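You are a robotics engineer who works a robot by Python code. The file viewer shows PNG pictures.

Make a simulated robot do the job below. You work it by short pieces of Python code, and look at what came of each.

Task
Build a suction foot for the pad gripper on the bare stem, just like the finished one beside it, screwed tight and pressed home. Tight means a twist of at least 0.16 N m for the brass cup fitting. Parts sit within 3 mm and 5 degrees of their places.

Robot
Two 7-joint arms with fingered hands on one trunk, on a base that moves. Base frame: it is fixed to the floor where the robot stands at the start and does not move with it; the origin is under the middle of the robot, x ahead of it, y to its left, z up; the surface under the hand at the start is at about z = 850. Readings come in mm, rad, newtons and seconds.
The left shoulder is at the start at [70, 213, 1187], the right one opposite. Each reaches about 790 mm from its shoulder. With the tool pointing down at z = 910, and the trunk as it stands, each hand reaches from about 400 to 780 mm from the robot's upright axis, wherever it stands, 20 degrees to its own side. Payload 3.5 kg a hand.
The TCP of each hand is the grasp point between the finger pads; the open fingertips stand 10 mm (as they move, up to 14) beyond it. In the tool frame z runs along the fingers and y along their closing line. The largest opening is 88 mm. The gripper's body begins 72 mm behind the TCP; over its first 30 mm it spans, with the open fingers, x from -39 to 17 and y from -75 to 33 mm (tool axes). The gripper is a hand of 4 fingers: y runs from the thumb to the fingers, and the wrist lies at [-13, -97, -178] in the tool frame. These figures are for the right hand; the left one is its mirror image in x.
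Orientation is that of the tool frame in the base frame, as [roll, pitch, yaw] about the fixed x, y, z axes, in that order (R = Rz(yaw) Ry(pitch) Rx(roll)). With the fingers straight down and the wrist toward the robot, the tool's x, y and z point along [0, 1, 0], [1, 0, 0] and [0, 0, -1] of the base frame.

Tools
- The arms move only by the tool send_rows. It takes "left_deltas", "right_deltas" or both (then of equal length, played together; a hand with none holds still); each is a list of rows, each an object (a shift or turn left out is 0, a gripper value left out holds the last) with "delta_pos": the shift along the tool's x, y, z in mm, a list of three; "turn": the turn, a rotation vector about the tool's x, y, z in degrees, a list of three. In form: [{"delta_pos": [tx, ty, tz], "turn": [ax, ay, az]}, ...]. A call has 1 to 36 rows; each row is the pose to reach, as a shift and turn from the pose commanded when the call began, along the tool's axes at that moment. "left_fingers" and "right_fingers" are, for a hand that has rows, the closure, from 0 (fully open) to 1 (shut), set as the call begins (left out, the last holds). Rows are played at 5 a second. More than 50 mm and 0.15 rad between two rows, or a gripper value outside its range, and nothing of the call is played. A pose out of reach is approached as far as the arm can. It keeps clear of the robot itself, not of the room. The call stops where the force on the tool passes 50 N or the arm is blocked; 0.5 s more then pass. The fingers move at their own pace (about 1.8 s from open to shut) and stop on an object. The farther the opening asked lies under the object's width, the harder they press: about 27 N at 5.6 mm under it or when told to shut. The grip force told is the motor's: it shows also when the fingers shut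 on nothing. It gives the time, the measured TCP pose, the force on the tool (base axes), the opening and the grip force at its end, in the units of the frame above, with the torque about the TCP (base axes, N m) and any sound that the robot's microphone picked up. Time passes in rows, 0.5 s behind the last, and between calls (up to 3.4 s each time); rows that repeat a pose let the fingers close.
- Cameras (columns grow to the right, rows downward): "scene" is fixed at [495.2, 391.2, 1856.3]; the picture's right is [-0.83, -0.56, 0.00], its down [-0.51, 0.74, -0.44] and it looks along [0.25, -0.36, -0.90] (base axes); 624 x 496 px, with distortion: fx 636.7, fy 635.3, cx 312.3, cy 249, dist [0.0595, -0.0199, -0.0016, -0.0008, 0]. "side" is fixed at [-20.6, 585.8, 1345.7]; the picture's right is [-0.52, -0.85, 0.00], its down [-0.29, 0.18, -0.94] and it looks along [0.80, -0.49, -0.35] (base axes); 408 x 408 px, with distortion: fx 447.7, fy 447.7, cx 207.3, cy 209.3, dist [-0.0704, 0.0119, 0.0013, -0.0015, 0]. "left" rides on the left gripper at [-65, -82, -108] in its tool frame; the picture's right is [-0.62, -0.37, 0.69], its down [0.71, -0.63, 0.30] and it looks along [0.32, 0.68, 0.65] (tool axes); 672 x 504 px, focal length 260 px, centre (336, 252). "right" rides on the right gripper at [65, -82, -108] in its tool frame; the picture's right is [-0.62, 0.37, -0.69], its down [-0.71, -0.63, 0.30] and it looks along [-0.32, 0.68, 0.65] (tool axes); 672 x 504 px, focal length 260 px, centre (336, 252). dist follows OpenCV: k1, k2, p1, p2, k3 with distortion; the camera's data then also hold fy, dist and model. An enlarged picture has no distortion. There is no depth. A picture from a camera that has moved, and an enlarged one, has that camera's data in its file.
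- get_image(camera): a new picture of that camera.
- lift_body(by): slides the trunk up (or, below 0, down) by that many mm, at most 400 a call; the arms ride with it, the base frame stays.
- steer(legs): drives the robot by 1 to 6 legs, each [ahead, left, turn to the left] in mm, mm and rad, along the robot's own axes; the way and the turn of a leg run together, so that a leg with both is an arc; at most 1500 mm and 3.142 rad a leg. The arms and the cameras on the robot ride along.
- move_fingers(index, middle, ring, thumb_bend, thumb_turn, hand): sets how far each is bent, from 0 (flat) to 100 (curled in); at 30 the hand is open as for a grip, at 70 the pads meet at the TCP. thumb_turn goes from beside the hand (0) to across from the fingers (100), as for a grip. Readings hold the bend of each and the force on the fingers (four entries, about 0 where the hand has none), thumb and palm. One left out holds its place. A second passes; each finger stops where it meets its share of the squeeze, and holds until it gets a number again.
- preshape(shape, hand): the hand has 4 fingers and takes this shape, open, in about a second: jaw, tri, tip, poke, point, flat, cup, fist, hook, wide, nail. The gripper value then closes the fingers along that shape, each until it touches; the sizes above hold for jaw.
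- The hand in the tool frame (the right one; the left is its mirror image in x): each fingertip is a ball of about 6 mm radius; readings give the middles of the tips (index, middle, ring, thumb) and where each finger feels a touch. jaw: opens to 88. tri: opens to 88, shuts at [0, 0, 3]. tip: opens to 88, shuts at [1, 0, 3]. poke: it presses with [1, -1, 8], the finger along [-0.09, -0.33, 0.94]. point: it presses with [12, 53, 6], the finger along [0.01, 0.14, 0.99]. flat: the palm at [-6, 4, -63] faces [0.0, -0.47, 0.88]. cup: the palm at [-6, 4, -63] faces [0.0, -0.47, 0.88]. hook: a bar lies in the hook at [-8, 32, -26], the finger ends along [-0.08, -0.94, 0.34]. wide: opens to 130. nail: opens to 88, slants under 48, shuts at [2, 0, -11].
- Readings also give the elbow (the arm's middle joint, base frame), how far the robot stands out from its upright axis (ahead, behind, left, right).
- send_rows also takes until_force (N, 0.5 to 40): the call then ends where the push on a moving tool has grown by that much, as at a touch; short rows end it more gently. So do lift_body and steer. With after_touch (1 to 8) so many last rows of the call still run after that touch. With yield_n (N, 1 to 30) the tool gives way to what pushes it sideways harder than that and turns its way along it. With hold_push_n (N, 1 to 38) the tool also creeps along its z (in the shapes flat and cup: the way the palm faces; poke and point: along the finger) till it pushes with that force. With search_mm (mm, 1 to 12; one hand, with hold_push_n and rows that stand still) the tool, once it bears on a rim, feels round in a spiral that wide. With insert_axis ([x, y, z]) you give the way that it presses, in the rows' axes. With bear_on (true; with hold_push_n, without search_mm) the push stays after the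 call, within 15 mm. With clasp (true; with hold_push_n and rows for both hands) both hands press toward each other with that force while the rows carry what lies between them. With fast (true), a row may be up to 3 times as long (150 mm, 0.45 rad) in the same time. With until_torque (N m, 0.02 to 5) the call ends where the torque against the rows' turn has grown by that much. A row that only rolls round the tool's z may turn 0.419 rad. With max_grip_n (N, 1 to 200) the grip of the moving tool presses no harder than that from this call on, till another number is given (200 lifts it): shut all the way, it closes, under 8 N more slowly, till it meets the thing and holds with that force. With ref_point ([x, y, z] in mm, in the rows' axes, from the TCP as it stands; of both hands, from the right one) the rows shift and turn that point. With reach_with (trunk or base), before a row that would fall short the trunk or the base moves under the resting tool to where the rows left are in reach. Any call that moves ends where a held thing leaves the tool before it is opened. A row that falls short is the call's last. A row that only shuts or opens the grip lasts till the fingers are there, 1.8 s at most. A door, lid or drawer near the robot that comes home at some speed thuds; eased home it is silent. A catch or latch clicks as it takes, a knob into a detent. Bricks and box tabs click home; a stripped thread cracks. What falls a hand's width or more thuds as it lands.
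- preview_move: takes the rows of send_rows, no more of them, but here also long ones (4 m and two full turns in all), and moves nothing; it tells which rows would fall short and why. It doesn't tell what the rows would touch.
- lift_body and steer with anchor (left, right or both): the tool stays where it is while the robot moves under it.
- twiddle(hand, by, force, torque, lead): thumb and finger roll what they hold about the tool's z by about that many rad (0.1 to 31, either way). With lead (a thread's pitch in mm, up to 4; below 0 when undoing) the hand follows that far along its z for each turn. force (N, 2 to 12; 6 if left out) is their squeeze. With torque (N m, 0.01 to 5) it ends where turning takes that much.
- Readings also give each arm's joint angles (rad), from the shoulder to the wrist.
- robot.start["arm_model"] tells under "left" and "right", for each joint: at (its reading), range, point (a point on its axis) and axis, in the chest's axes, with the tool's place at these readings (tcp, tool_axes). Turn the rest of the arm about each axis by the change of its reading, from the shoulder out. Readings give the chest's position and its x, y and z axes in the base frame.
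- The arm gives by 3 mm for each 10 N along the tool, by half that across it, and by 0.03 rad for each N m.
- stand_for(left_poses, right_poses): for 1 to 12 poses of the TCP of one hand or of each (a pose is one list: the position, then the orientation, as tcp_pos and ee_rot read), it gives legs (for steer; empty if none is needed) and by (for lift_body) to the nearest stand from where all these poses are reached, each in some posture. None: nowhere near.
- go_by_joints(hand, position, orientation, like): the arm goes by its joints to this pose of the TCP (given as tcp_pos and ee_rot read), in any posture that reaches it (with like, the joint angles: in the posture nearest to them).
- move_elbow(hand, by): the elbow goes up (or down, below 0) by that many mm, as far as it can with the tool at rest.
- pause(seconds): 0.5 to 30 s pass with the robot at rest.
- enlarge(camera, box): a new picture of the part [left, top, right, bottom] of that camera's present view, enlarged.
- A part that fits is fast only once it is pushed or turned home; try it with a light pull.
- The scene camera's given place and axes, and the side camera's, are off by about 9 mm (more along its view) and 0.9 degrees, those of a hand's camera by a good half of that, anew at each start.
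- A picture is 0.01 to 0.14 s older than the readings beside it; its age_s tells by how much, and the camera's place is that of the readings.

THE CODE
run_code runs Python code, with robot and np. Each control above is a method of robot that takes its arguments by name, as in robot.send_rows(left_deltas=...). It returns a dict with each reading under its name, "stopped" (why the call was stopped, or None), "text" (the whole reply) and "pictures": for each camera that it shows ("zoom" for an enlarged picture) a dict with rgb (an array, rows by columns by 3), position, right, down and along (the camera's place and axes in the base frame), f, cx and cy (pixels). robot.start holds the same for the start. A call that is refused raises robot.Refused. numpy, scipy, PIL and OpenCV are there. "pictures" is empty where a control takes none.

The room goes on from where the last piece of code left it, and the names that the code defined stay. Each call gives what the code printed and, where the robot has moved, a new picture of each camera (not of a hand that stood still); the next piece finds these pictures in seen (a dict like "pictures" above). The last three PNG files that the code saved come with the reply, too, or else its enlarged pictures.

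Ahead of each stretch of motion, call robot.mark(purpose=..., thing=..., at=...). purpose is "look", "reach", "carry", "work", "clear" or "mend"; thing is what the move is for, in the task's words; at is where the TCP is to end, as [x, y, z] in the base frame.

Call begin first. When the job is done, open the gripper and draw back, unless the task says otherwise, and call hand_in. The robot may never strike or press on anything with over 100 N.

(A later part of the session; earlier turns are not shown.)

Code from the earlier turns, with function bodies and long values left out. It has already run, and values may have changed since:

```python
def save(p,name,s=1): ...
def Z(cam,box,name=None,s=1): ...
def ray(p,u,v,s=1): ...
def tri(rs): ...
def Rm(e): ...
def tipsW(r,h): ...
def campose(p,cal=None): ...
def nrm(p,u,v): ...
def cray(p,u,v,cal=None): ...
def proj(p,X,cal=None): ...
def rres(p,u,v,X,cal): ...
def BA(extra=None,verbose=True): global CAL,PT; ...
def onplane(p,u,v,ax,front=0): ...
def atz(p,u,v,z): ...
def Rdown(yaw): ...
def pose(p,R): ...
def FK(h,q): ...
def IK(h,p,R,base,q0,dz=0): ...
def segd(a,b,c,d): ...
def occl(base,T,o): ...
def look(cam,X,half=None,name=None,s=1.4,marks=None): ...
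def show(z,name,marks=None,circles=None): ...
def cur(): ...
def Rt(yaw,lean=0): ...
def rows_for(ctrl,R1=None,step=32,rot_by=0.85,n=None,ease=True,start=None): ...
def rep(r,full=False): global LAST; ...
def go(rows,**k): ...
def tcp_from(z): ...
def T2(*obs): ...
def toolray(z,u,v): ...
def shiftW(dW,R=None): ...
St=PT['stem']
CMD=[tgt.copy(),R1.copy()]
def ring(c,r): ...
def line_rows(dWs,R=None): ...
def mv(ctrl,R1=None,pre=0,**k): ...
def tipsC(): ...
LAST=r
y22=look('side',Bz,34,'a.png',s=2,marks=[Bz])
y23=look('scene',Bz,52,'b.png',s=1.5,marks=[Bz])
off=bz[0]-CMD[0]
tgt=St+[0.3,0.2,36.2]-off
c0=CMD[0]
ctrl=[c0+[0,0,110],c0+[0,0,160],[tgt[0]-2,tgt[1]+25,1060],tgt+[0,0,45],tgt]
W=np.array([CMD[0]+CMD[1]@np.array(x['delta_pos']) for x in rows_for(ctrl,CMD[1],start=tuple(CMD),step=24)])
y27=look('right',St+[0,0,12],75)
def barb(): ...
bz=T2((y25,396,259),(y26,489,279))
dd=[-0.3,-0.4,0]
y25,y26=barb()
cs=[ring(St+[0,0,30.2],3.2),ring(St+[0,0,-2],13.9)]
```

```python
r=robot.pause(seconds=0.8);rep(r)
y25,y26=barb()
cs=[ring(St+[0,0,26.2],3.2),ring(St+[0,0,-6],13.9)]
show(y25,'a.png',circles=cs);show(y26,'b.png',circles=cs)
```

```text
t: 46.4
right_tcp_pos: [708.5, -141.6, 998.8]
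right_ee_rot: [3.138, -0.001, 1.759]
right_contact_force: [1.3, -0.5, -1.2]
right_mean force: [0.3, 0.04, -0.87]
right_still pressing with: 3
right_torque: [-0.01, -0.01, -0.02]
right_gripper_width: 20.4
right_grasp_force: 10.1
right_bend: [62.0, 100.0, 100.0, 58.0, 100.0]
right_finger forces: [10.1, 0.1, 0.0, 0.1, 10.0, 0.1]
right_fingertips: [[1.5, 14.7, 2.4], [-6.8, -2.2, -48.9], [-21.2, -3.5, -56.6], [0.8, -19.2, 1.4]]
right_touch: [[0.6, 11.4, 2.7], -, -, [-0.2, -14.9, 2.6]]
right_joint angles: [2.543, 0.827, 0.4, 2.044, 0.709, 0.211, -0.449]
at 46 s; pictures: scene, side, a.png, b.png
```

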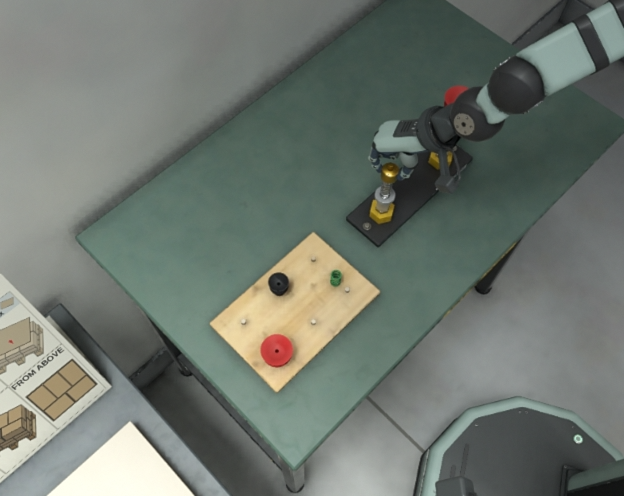

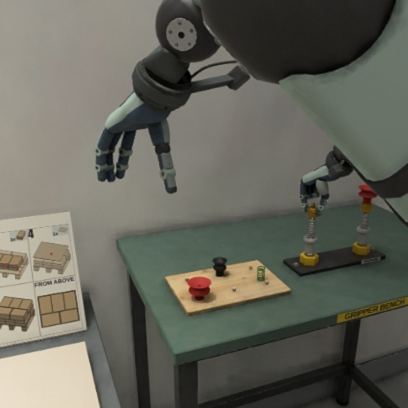

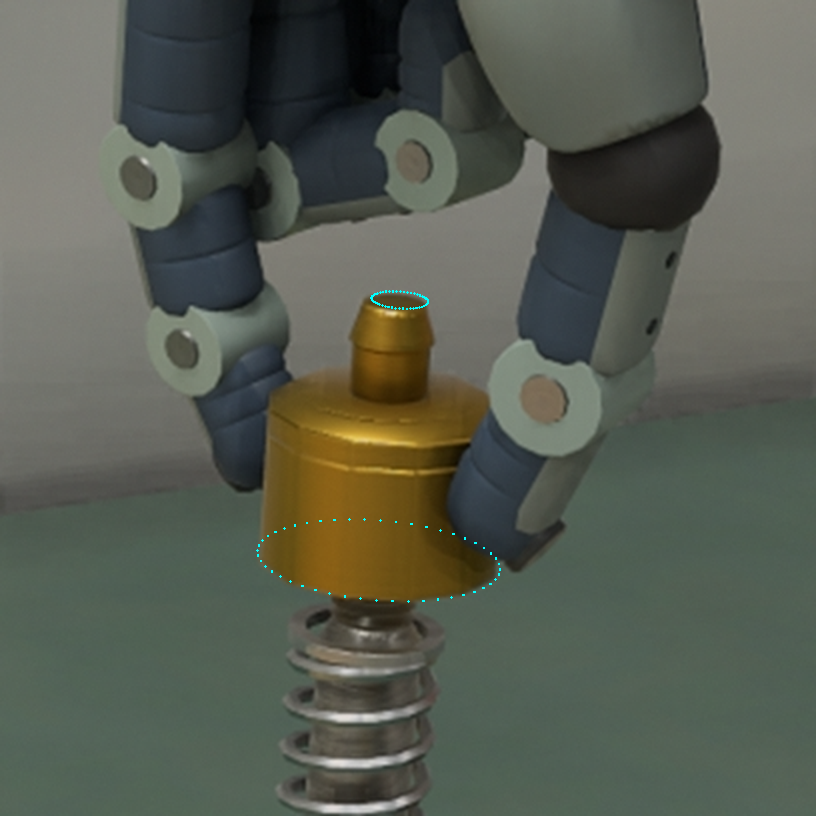

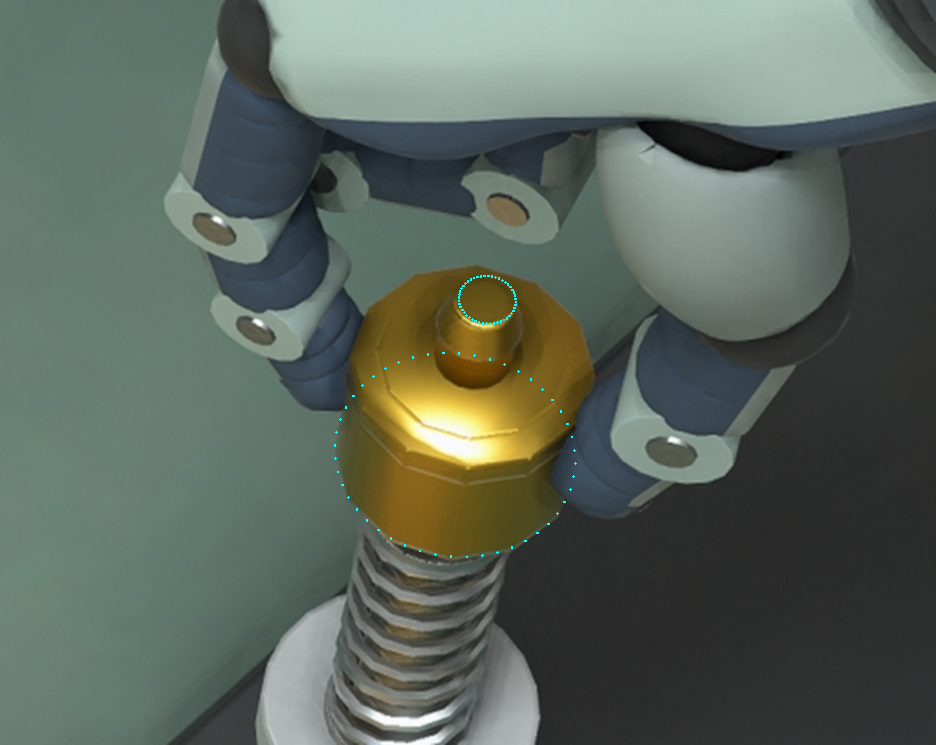

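```python
r=go([{'delta_pos':[0,0,0]}]*5,hold_push_n=3,bear_on=True)
y25,y26=barb()
cs=[ring(St+[0,0,23.2],3.2),ring(St+[0,0,-9],13.9)]
show(y25,'a.png',circles=cs);show(y26,'b.png',circles=cs)
```

```text
t: 47.6
right_tcp_pos: [708.7, -141.8, 997.5]
right_ee_rot: [3.138, -0.001, 1.759]
right_contact_force: [0.3, -0.4, 2.5]
right_mean force: [0.07, -0.37, 1.9]
right_still pressing with: 3
right_torque: [0.01, -0.02, 0.01]
right_gripper_width: 19.1
right_grasp_force: 10.2
right_bend: [62.0, 100.0, 100.0, 59.0, 100.0]
right_finger forces: [10.2, 0.1, 0.0, 0.1, 10.0, 0.0]
right_fingertips: [[1.5, 14.7, 2.4], [-6.8, -2.2, -48.9], [-21.2, -3.5, -56.6], [0.7, -18.7, 2.8]]
right_touch: [[1.3, 11.6, 3.0], -, -, [-0.1, -14.7, 1.6]]
right_joint angles: [2.539, 0.827, 0.4, 2.046, 0.707, 0.216, -0.447]
right joints allow a turn about the tool's z of: [4.014, -4.014]
at 48 s; pictures: scene, side, a.png, b.png
```

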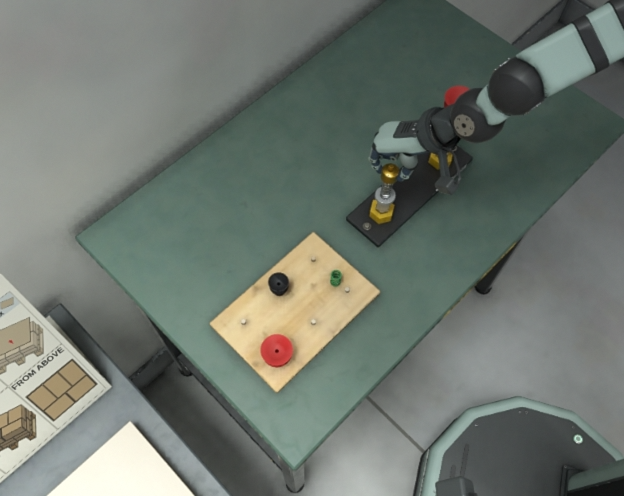

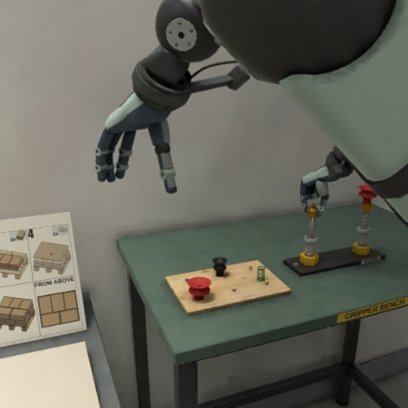

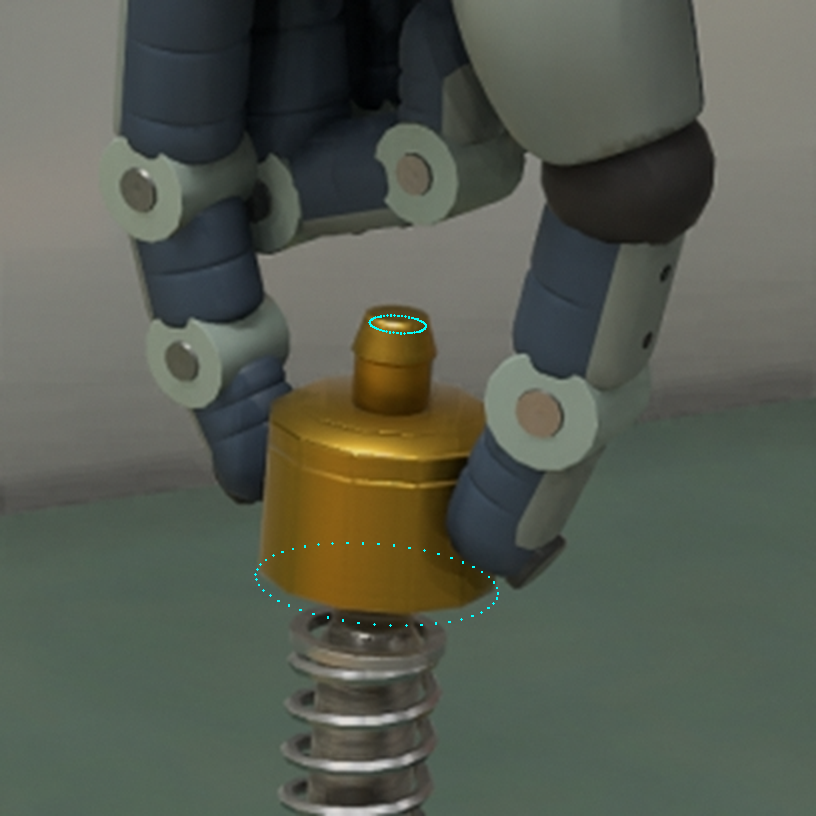

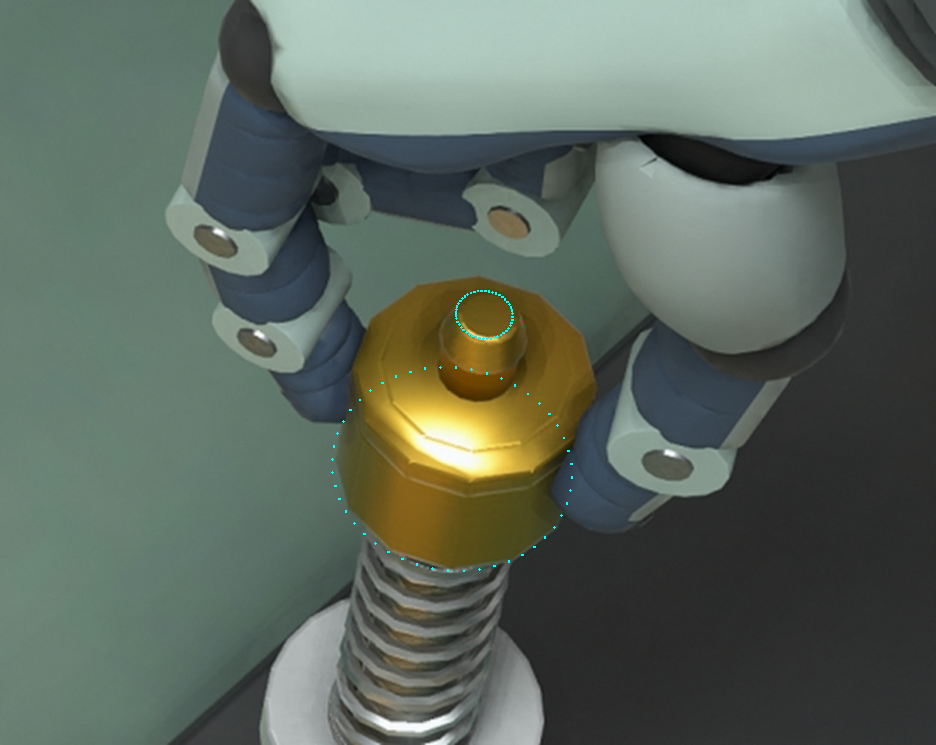

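```python
b0=T2((y25,397,313),(y26,486,313));print(b0,b0[0]-St)
robot.mark(purpose='work',thing='brass cup fitting',at=[708.5,-141.8,996])
r=robot.twiddle(hand='right',by=6.3,force=6,torque=0.2,lead=1.5);rep(r)
y25,y26=barb()
cs=[ring(St+[0,0,23.2],3.2),ring(St+[0,0,-9],13.9)]
show(y25,'a.png',circles=cs);show(y26,'b.png',circles=cs)
```

```text
(array([ 704.5 , -141.57, 1015.89]), [0.0, 0.0]) [-0.46  0.75 24.87]
t: 68.1
right_tcp_pos: [706.4, -140.5, 981.7]
right_ee_rot: [3.138, -0.001, 1.759]
right_contact_force: [0.5, -0.2, 0.0]
right_still pressing with: 3
right_torque: [0.02, -0.02, -0.02]
right_gripper_width: 26.4
right_grasp_force: 0.0
right_bend: [59.0, 96.0, 98.0, 59.0, 100.0]
right_finger forces: [0.0, 0.3, 0.0, 0.0, 0.1, 0.0]
right_fingertips: [[5.8, 18.1, 2.9], [-6.8, -1.8, -42.9], [-21.4, -4.4, -50.2], [-4.5, -21.3, 3.0]]
right_joint angles: [2.494, 0.827, 0.391, 2.044, 0.674, 0.255, -0.452]
fingers rolled: 6.301
strokes: 10
at 68 s; pictures: scene, right, side, a.png, b.png
```

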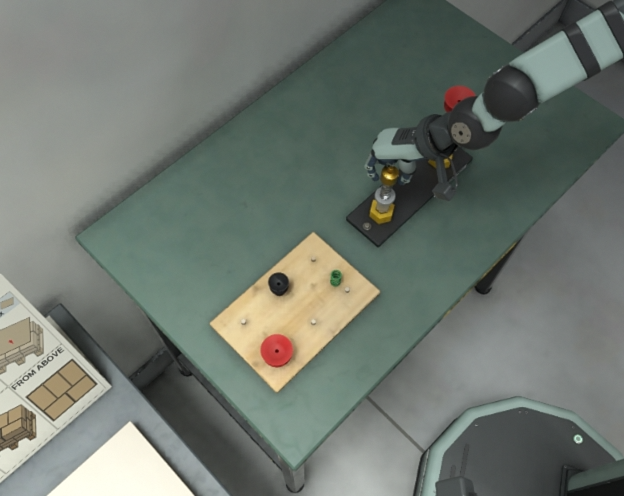

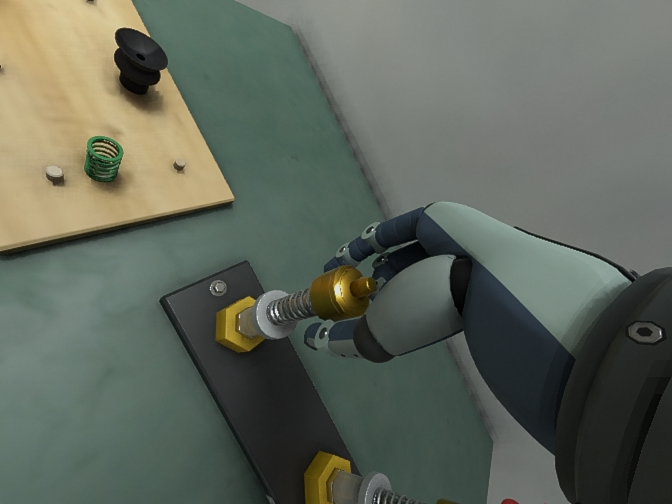

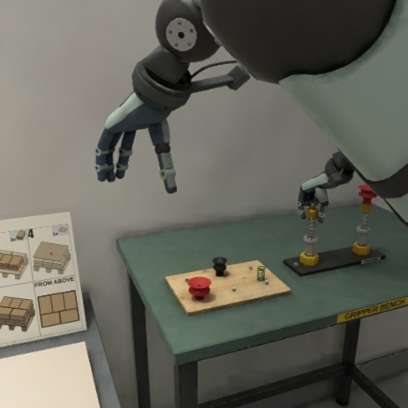

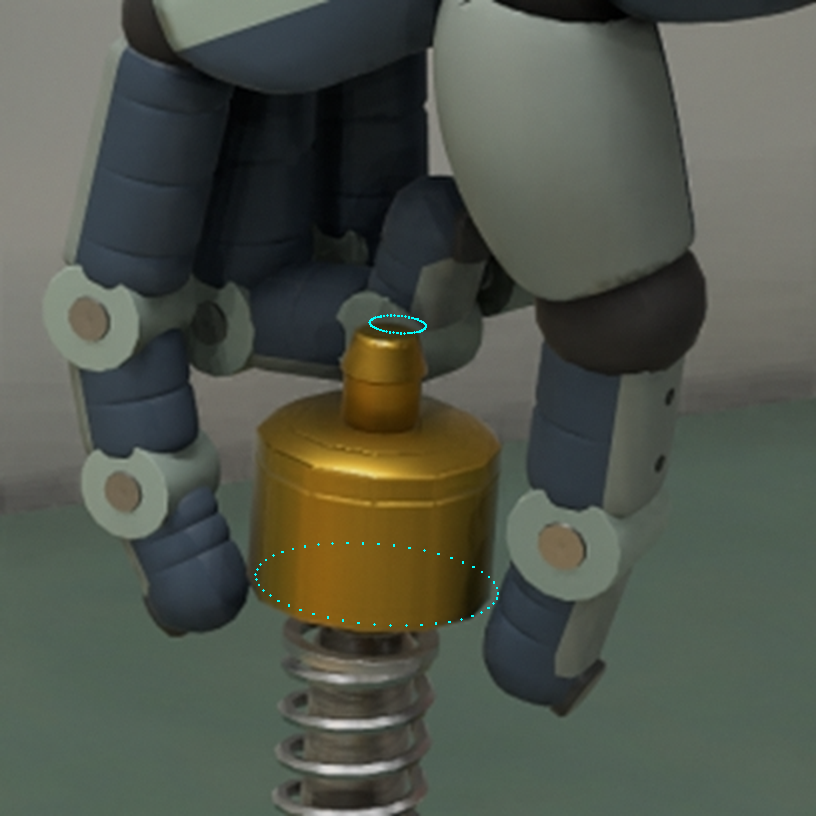

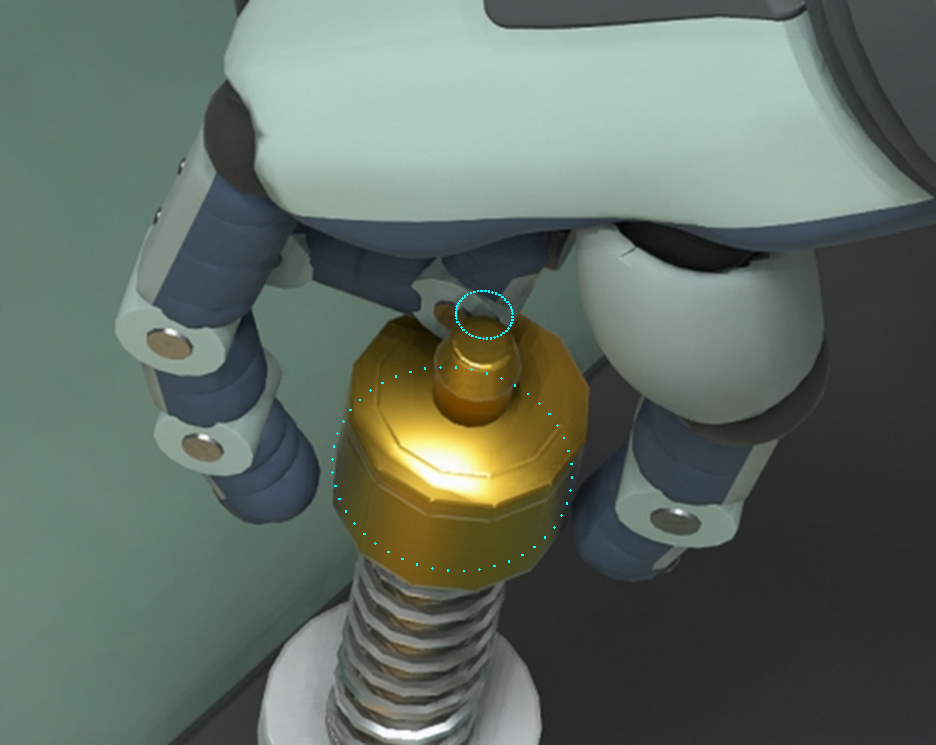

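```python
b1=T2((y25,389,331),(y26,481,339));print(b1,b1[0]-St)
ti=T2((y25,198,582),(y26,270,473));tt=T2((y25,537,652),(y26,625,528));print(ti,tt,(ti[0]+tt[0])/2)
print('stem lat',onplane(y25,361,770,St))
zf=look('side',PT['finhole']+[0,0,-35],20,s=2)
F=PT['finhole']
show(zf,'a.png',circles=[ring([F[0],F[1],978],13.9),ring([F[0],F[1],997],13.9)])
```

```text
(array([ 703.46, -139.34, 1014.35]), [0.1, 0.1]) [-1.49  2.98 23.34]
(array([ 722.87, -131.43,  978.74]), [0.2, 0.2]) (array([ 685.11, -148.95,  978.57]), [0.1, 0.1]) [ 703.99 -140.19  978.66]
stem lat [ -0.  958.5]
at 68 s; pictures: a.png
```

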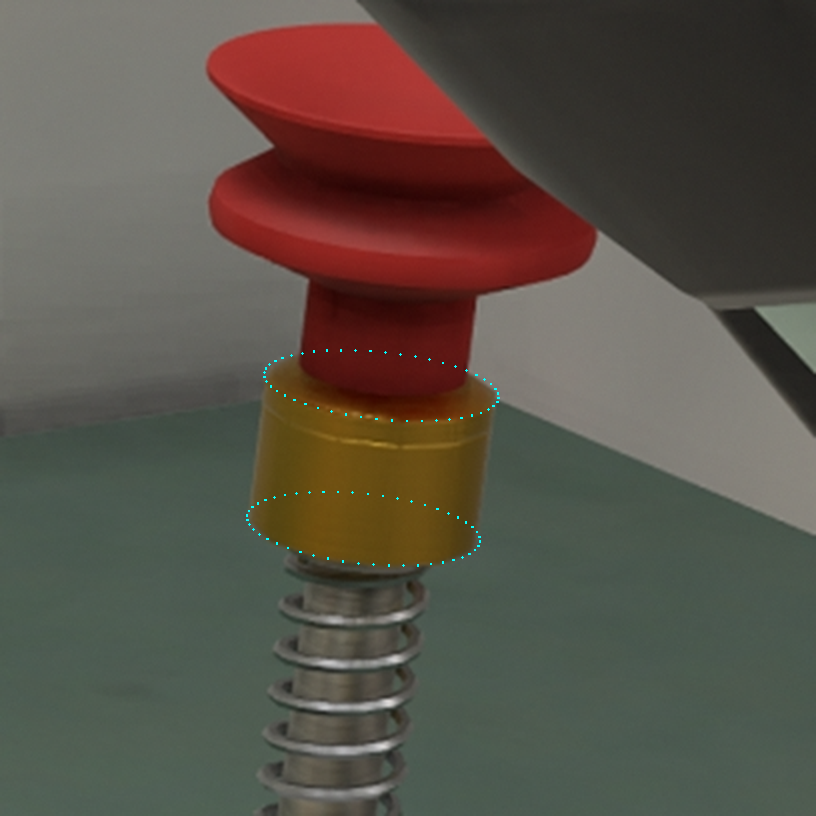

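```python
mid=(ti[0]+tt[0])/2
d=np.array([St[0]+0.4,St[1]+0.3,992.0])-mid;print(d)
robot.mark(purpose='mend',thing='brass cup fitting',at=(np.array(LAST['right_tcp_pos'])+d).round(1).tolist())
r=go(line_rows([d*0.5,d],CMD[1]))
y25,y26=barb()
cs=[ring(St+[0,0,23.2],3.2),ring(St+[0,0,-9],13.9)]
show(y25,'a.png',circles=cs);show(y26,'b.png',circles=cs)
```

```text
[ 1.37 -1.83 13.34]
t: 69.7
right_tcp_pos: [708.5, -142.5, 993.4]
right_ee_rot: [3.138, -0.001, 1.759]
right_contact_force: [-1.4, 0.0, -0.1]
right_torque: [-0.01, 0.0, 0.01]
right_gripper_width: 29.8
right_grasp_force: 0.1
right_bend: [56.0, 93.0, 95.0, 56.0, 100.0]
right_finger forces: [0.0, 0.0, 0.0, 0.0, 0.2, 0.0]
right_fingertips: [[0.1, 21.4, 3.9], [-8.0, -3.1, -40.1], [-20.6, -6.0, -47.0], [0.0, -21.8, 1.9]]
right_joint angles: [2.532, 0.827, 0.391, 2.04, 0.695, 0.218, -0.454]
right joints allow a turn about the tool's z of: [4.014, -4.014]
at 70 s; pictures: scene, right, side, a.png, b.png
```

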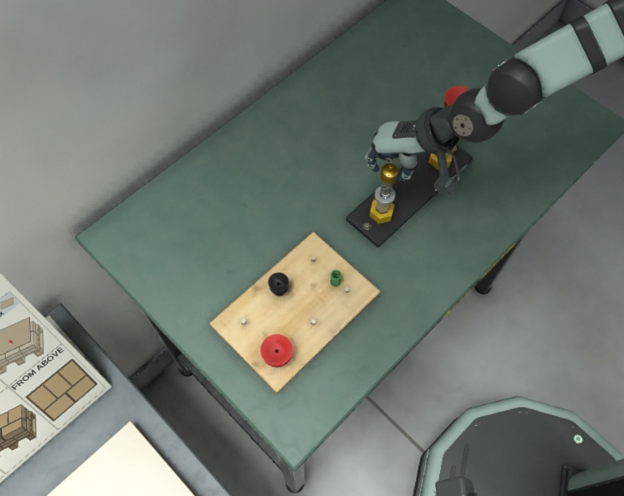

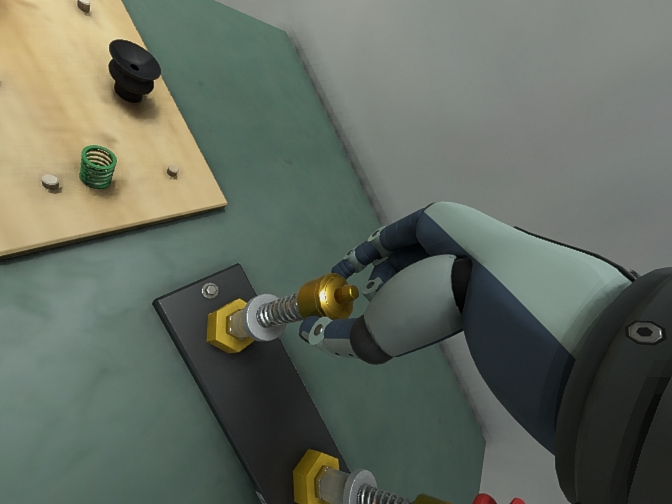

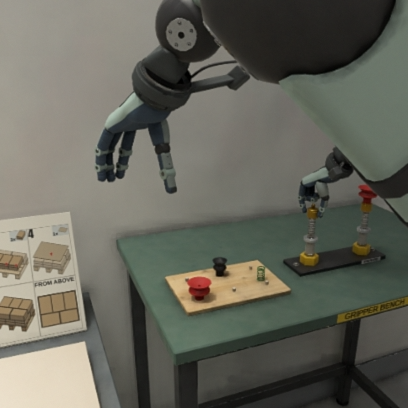

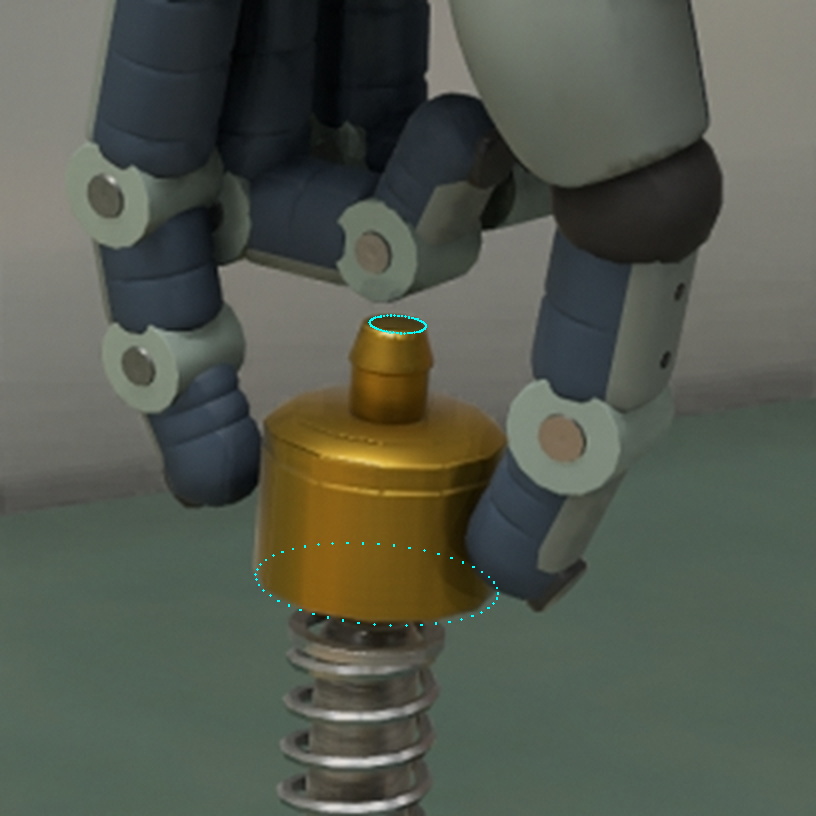

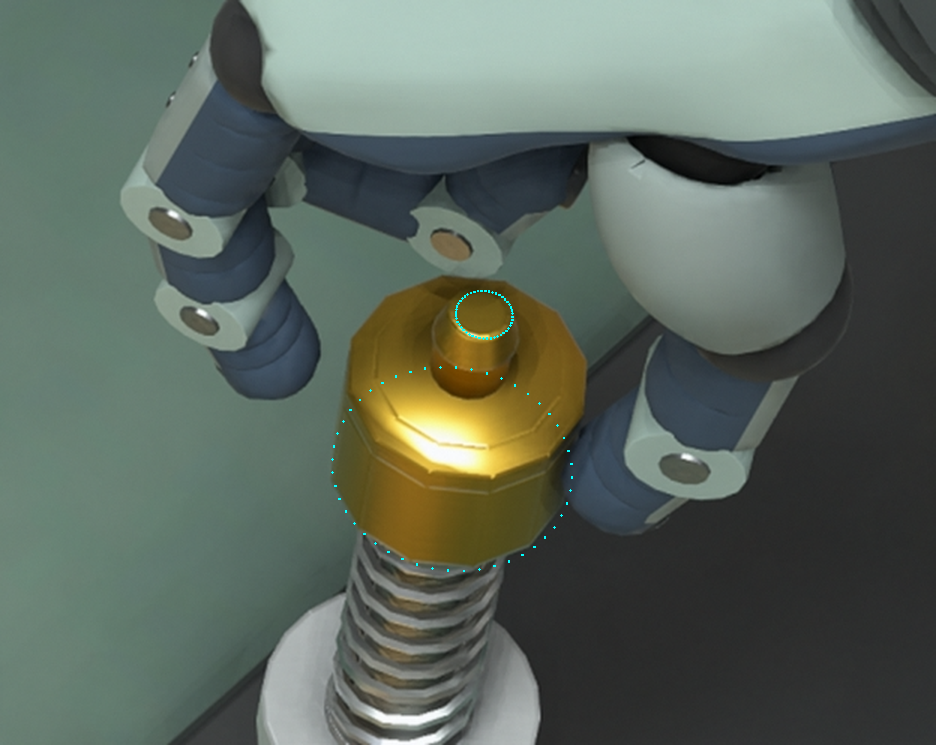

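```python
b2=T2((y25,394,324),(y26,480,312));print(b2,b2[0]-St)
robot.mark(purpose='work',thing='brass cup fitting',at=[708.3,-142.2,989.5])
r=robot.twiddle(hand='right',by=22,force=8,torque=0.22,lead=1.5);rep(r)
y25,y26=barb()
cs=[ring([St[0],St[1],1010.2],3.2),ring([St[0],St[1],978],13.9)]
show(y25,'a.png',circles=cs);show(y26,'b.png',circles=cs)
```

```text
(array([ 705.6 , -142.4 , 1014.08]), [0.0, 0.0]) [ 0.64 -0.08 23.06]
t: 146.5
right_tcp_pos: [698.5, -135.4, 988.7]
right_ee_rot: [3.14, -0.012, -1.185]
right_contact_force: [0.5, 0.0, 0.4]
right_mean force: [-0.29, 0.75, -0.15]
right_torque: [-0.01, 0.01, 0.0]
right_gripper_width: 31.3
right_grasp_force: 0.0
right_bend: [55.0, 93.0, 95.0, 56.0, 100.0]
right_finger forces: [0.0, 0.1, 0.0, 0.0, 0.0, 0.1]
right_fingertips: [[0.1, 21.4, 3.9], [-6.7, -2.4, -40.2], [-20.6, -6.0, -47.0], [0.0, -21.8, 1.9]]
right_joint angles: [1.89, -0.099, -0.279, 0.878, 1.058, -1.792, 1.881]
fingers rolled: 21.991
strokes: 29
at 147 s; pictures: scene, right, side, a.png, b.png
```

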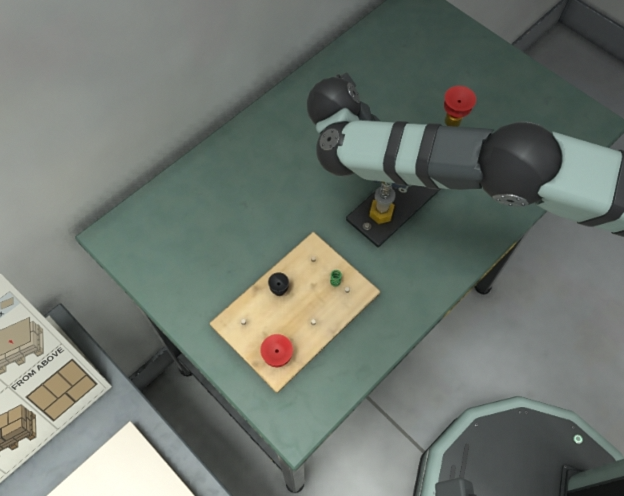

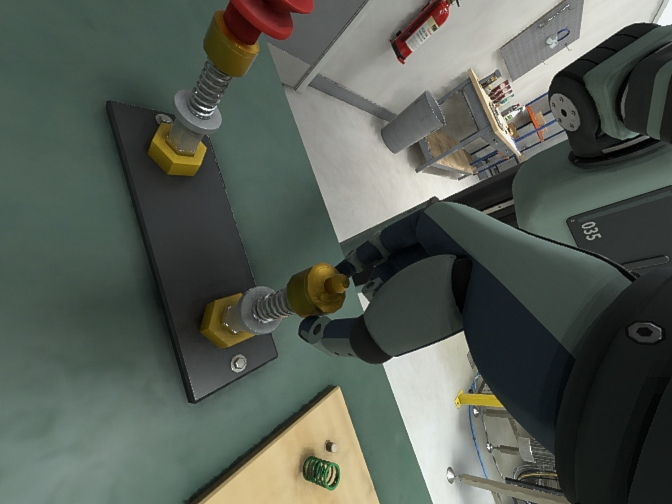

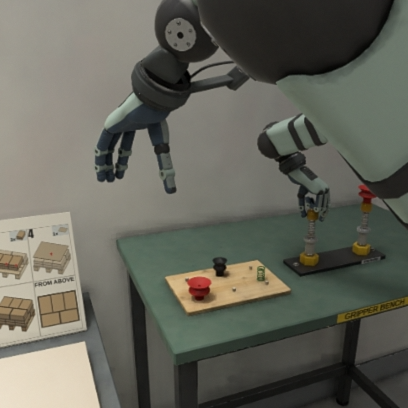

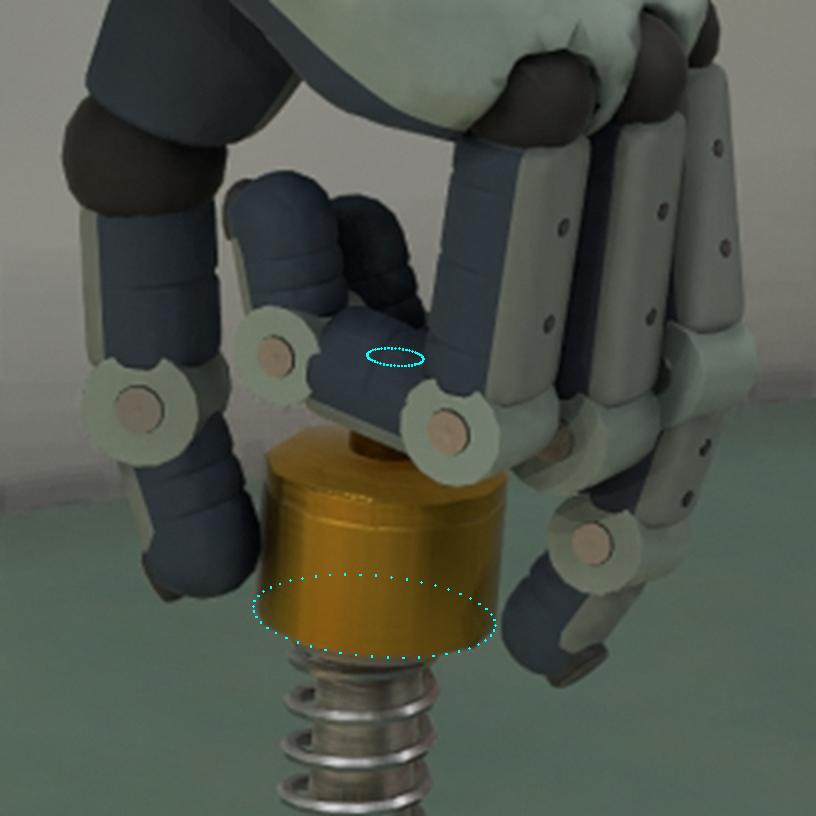

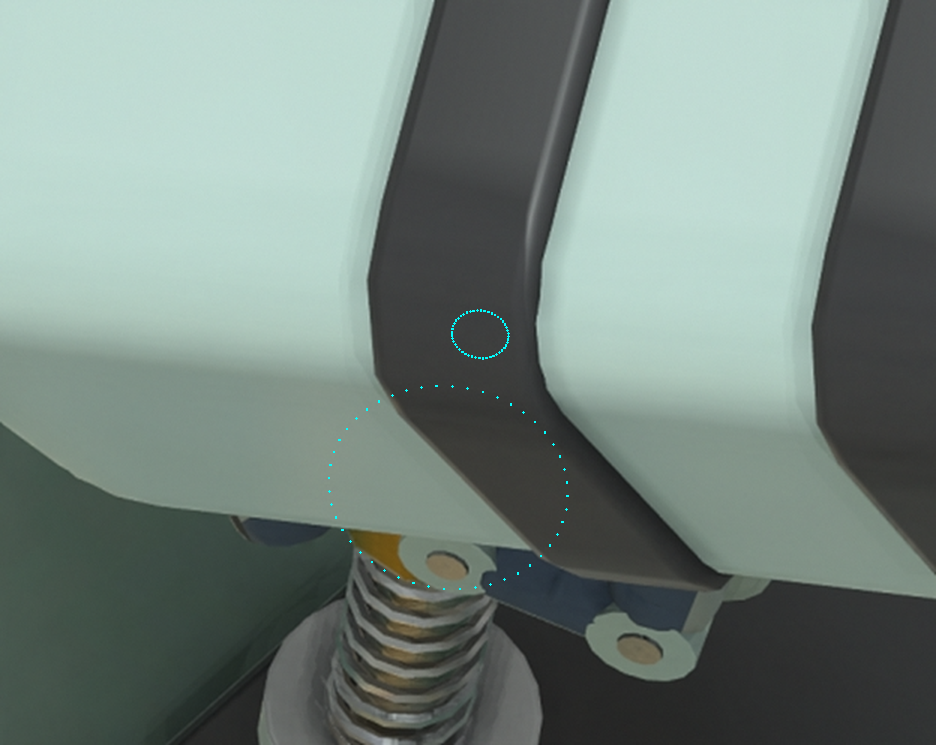

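```python
print(r['text']);print({k:v for k,v in r.items() if k not in('text','pictures') and not k.startswith(('left','right'))})
y28=look('right',[St[0],St[1],990],80,'a.png',marks=[[St[0],St[1],1010.2]])
y29=look('side',[St[0],St[1],915],34,s=2);show(y29,'b.png',marks=[PT['hA'],PT['hB'],PT['hC'],PT['hD']])
y30=look('scene',[St[0],St[1],900],40,s=1.5);show(y30,'c.png',marks=[PT['hA'],PT['hB'],PT['hC'],PT['hD']])
```

```text
t: 146.5
left_tcp_pos: [495.2, 375.4, 1197.4]
left_ee_rot: [-3.141, 0.003, 1.9]
left_contact_force: [0.5, -0.7, -1.0]
left_mean force: [-0.01, -0.2, -0.05]
left_torque: [0.01, -0.02, -0.03]
left_gripper_width: 87.8
left_grasp_force: 0.1
left_shape: jaw
left_bend: [30.0, 30.0, 30.0, 30.0, 97.0]
left_finger forces: [0.1, 0.1, 0.0, 0.1, 0.0, 0.0]
left_fingertips: [[-5.2, 49.4, 1.9], [9.2, 49.7, 3.4], [23.2, 50.0, -0.1], [0.5, -49.9, 1.1]]
left_joint angles: [2.726, 0.824, 1.0, 1.939, 1.279, -0.25, -0.517]
left_elbow: [156.2, 434.8, 1379.4]
right_tcp_pos: [698.5, -135.4, 988.7]
right_ee_rot: [3.14, -0.012, -1.185]
right_contact_force: [0.5, 0.0, 0.4]
right_mean force: [-0.29, 0.75, -0.15]
right_torque: [-0.01, 0.01, 0.0]
right_gripper_width: 31.3
right_grasp_force: 0.0
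right_shape: tip
right_bend: [55.0, 93.0, 95.0, 56.0, 100.0]
right_finger forces: [0.0, 0.1, 0.0, 0.0, 0.0, 0.1]
right_fingertips: [[0.1, 21.4, 3.9], [-6.7, -2.4, -40.2], [-20.6, -6.0, -47.0], [0.0, -21.8, 1.9]]
right_joint angles: [1.89, -0.099, -0.279, 0.878, 1.058, -1.792, 1.881]
right_elbow: [528.3, -76.1, 1252.4]
trunk travel left (down, up): [-750.0, 90.0]
robot x, y, heading: [125.0, -8.7, 0.329]
stands out: [656.0, 265.0, 489.0, 379.0]
chest position: [130.4, -9.6, 1188.5]
chest axes: [[0.9464, 0.323, -0.0034], [-0.323, 0.9464, -0.0006], [0.003, 0.0017, 1.0]]
fingers rolled: 21.991
strokes: 29
{'stopped': None, 't': 146.5, 'trunk travel left (down, up)': [-750.0, 90.0], 'robot x, y, heading': [125.0, -8.7, 0.329], 'stands out': [656.0, 265.0, 489.0, 379.0], 'chest position': [130.4, -9.6, 1188.5], 'chest axes': [[0.9464, 0.323, -0.0034], [-0.323, 0.9464, -0.0006], [0.003, 0.0017, 1.0]], 'fingers rolled': 21.991, 'strokes': 29}
at 147 s; pictures: a.png, b.png, c.png
```

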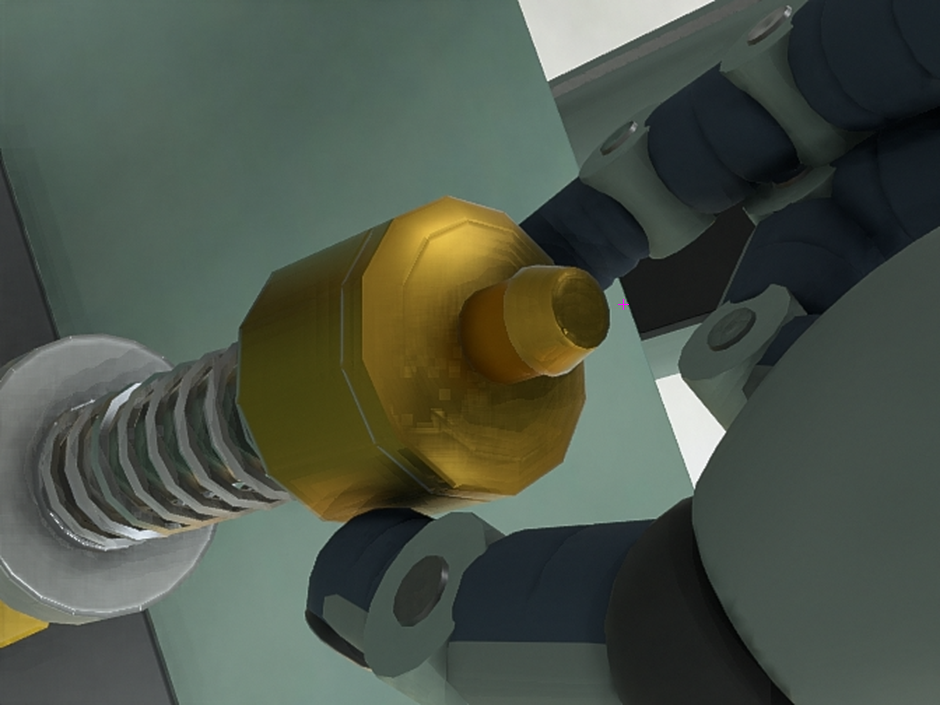

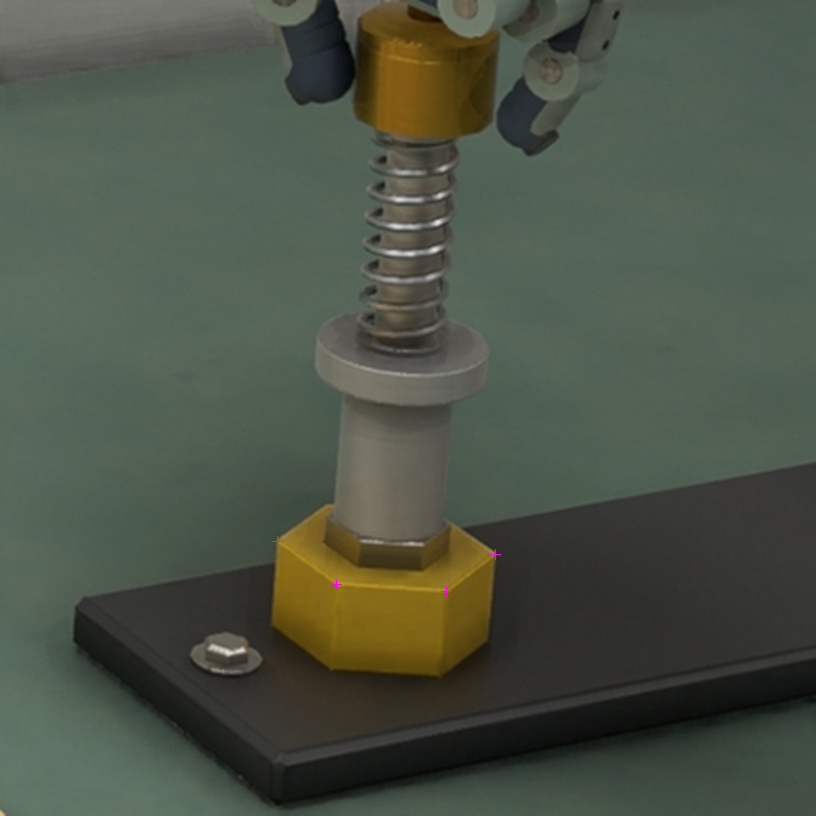

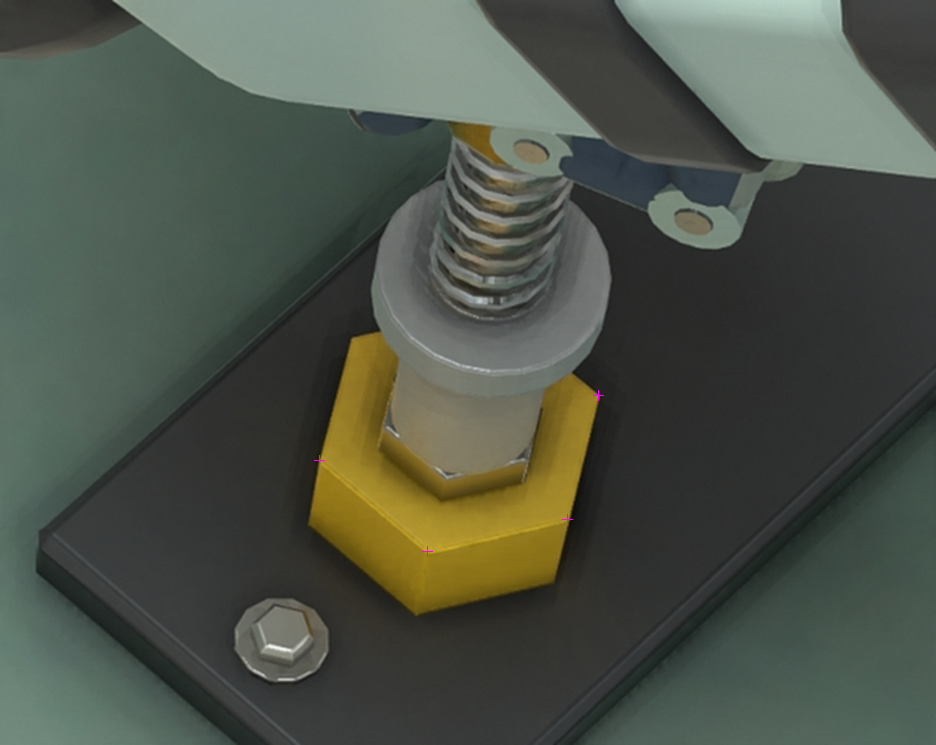

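```python
p,R=cur()
up=R.T@(np.array([St[0]+2.5,St[1]+0.5,1027])-p)
rows=[{'delta_pos':(R.T@np.array([2,-2,12.])).round(2).tolist()},{'delta_pos':(up*0.8).round(2).tolist(),'turn':[0,0,-4]},{'delta_pos':up.round(2).tolist(),'turn':[0,0,-12]}]
tot=np.degrees(1.759+1.185)
for a in np.r_[np.linspace(28,tot-16,8),tot-5,tot]: rows.append({'delta_pos':up.round(2).tolist(),'turn':[0,0,-float(a)]})
print([x.get('turn') for x in rows])
print(robot.preview_move(right_deltas=rows)['text'])
```

```text
[None, [0, 0, -4], [0, 0, -12], [0, 0, -28.0], [0, 0, -45.81125355521634], [0, 0, -63.62250711043267], [0, 0, -81.433760665649], [0, 0, -99.24501422086534], [0, 0, -117.05626777608168], [0, 0, -134.867521331298], [0, 0, -152.67877488651436], [0, 0, -163.67877488651436], [0, 0, -168.67877488651436]]
every row is in reach
right fingertips at the last pose, as now bent (base frame): [[728.0, -138.0, 1024.0], [705.0, -149.0, 1067.0], [705.0, -164.0, 1074.0], [685.0, -146.0, 1024.0]]
at 147 s; pictures: scene, side
```

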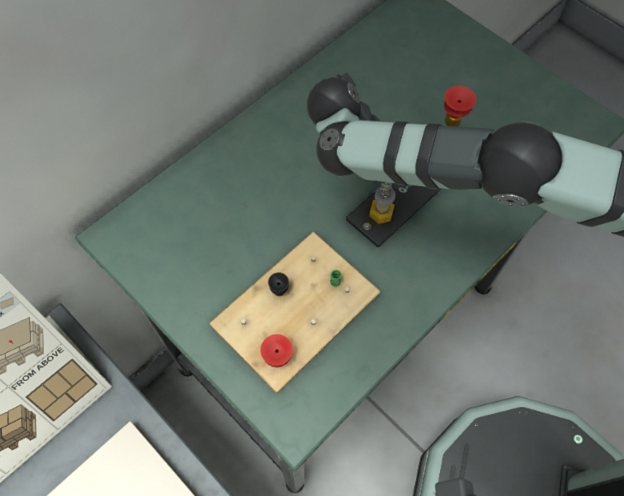

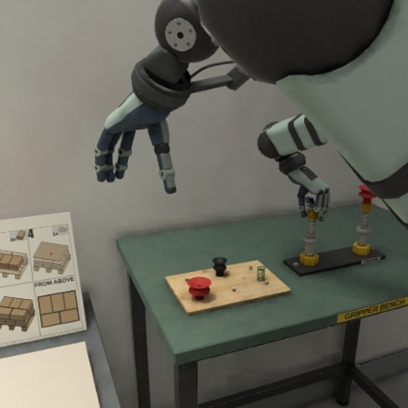

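```python
robot.mark(purpose='mend',thing='brass cup fitting',at=[St[0]+2.5,St[1]+0.5,1027.0])
r=go(rows,right_fingers=0.42)
assert r['stopped'] is None and r['right_tcp_pos'][2]>1022
r=robot.preshape(shape='tri',hand='right');rep(r)
T=tipsW(LAST,'right');print(T)
Bt=np.array([St[0],St[1],1010.2]);mk=[Bt,T[0],T[1],T[3]]
y31=look('side',Bt,30,'a.png',s=2,marks=mk);y32=look('scene',Bt,52,'b.png',s=1.5,marks=mk);y33=look('right',Bt,75,'c.png',marks=mk)
for z in (y31,y32): print(proj(z,np.array(mk)).round().tolist())
```

```text
t: 149.6
right_tcp_pos: [706.5, -141.4, 1027.4]
right_ee_rot: [3.132, 0.013, 1.757]
right_contact_force: [0.2, -0.4, 0.2]
right_torque: [-0.01, 0.0, 0.01]
right_gripper_width: 49.3
right_grasp_force: 0.1
right_bend: [47.0, 93.0, 95.0, 48.0, 100.0]
right_finger forces: [0.0, 0.0, 0.0, 0.1, 0.1, 0.0]
right_fingertips: [[0.0, 31.4, 2.9], [-6.7, -2.4, -40.2], [-20.6, -6.0, -47.0], [0.5, -32.7, 3.3]]
right_joint angles: [2.676, 0.133, -0.264, 2.077, -0.084, 0.072, -0.133]
right joints allow a turn about the tool's z of: [4.189, -3.84]
t: 150.5
right_tcp_pos: [706.8, -141.6, 1027.6]
right_ee_rot: [3.135, 0.011, 1.754]
right_contact_force: [0.2, -1.2, 0.1]
right_torque: [0.02, -0.02, 0.0]
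right_gripper_width: 86.2
right_grasp_force: 0.0
right_bend: [32.0, 33.0, 95.0, 33.0, 98.0]
right_finger forces: [0.0, 0.0, 0.0, 0.0, 0.1, 0.0]
right_fingertips: [[6.9, 45.8, 2.8], [-8.8, 46.8, 5.1], [-20.6, -6.0, -47.0], [-0.4, -49.7, 0.4]]
right_joint angles: [2.676, 0.133, -0.262, 2.075, -0.084, 0.068, -0.129]
[[ 750.6  -126.5  1025.03]
 [ 754.46 -141.77 1022.91]
 [ 704.25 -162.5  1074.78]
 [ 658.01 -151.05 1026.88]]
[[399.0, 415.0], [158.0, 281.0], [206.0, 273.0], [644.0, 390.0]]
[[467.0, 370.0], [203.0, 257.0], [232.0, 193.0], [741.0, 414.0]]
at 150 s; pictures: scene, right, side, a.png, b.png, c.png
```

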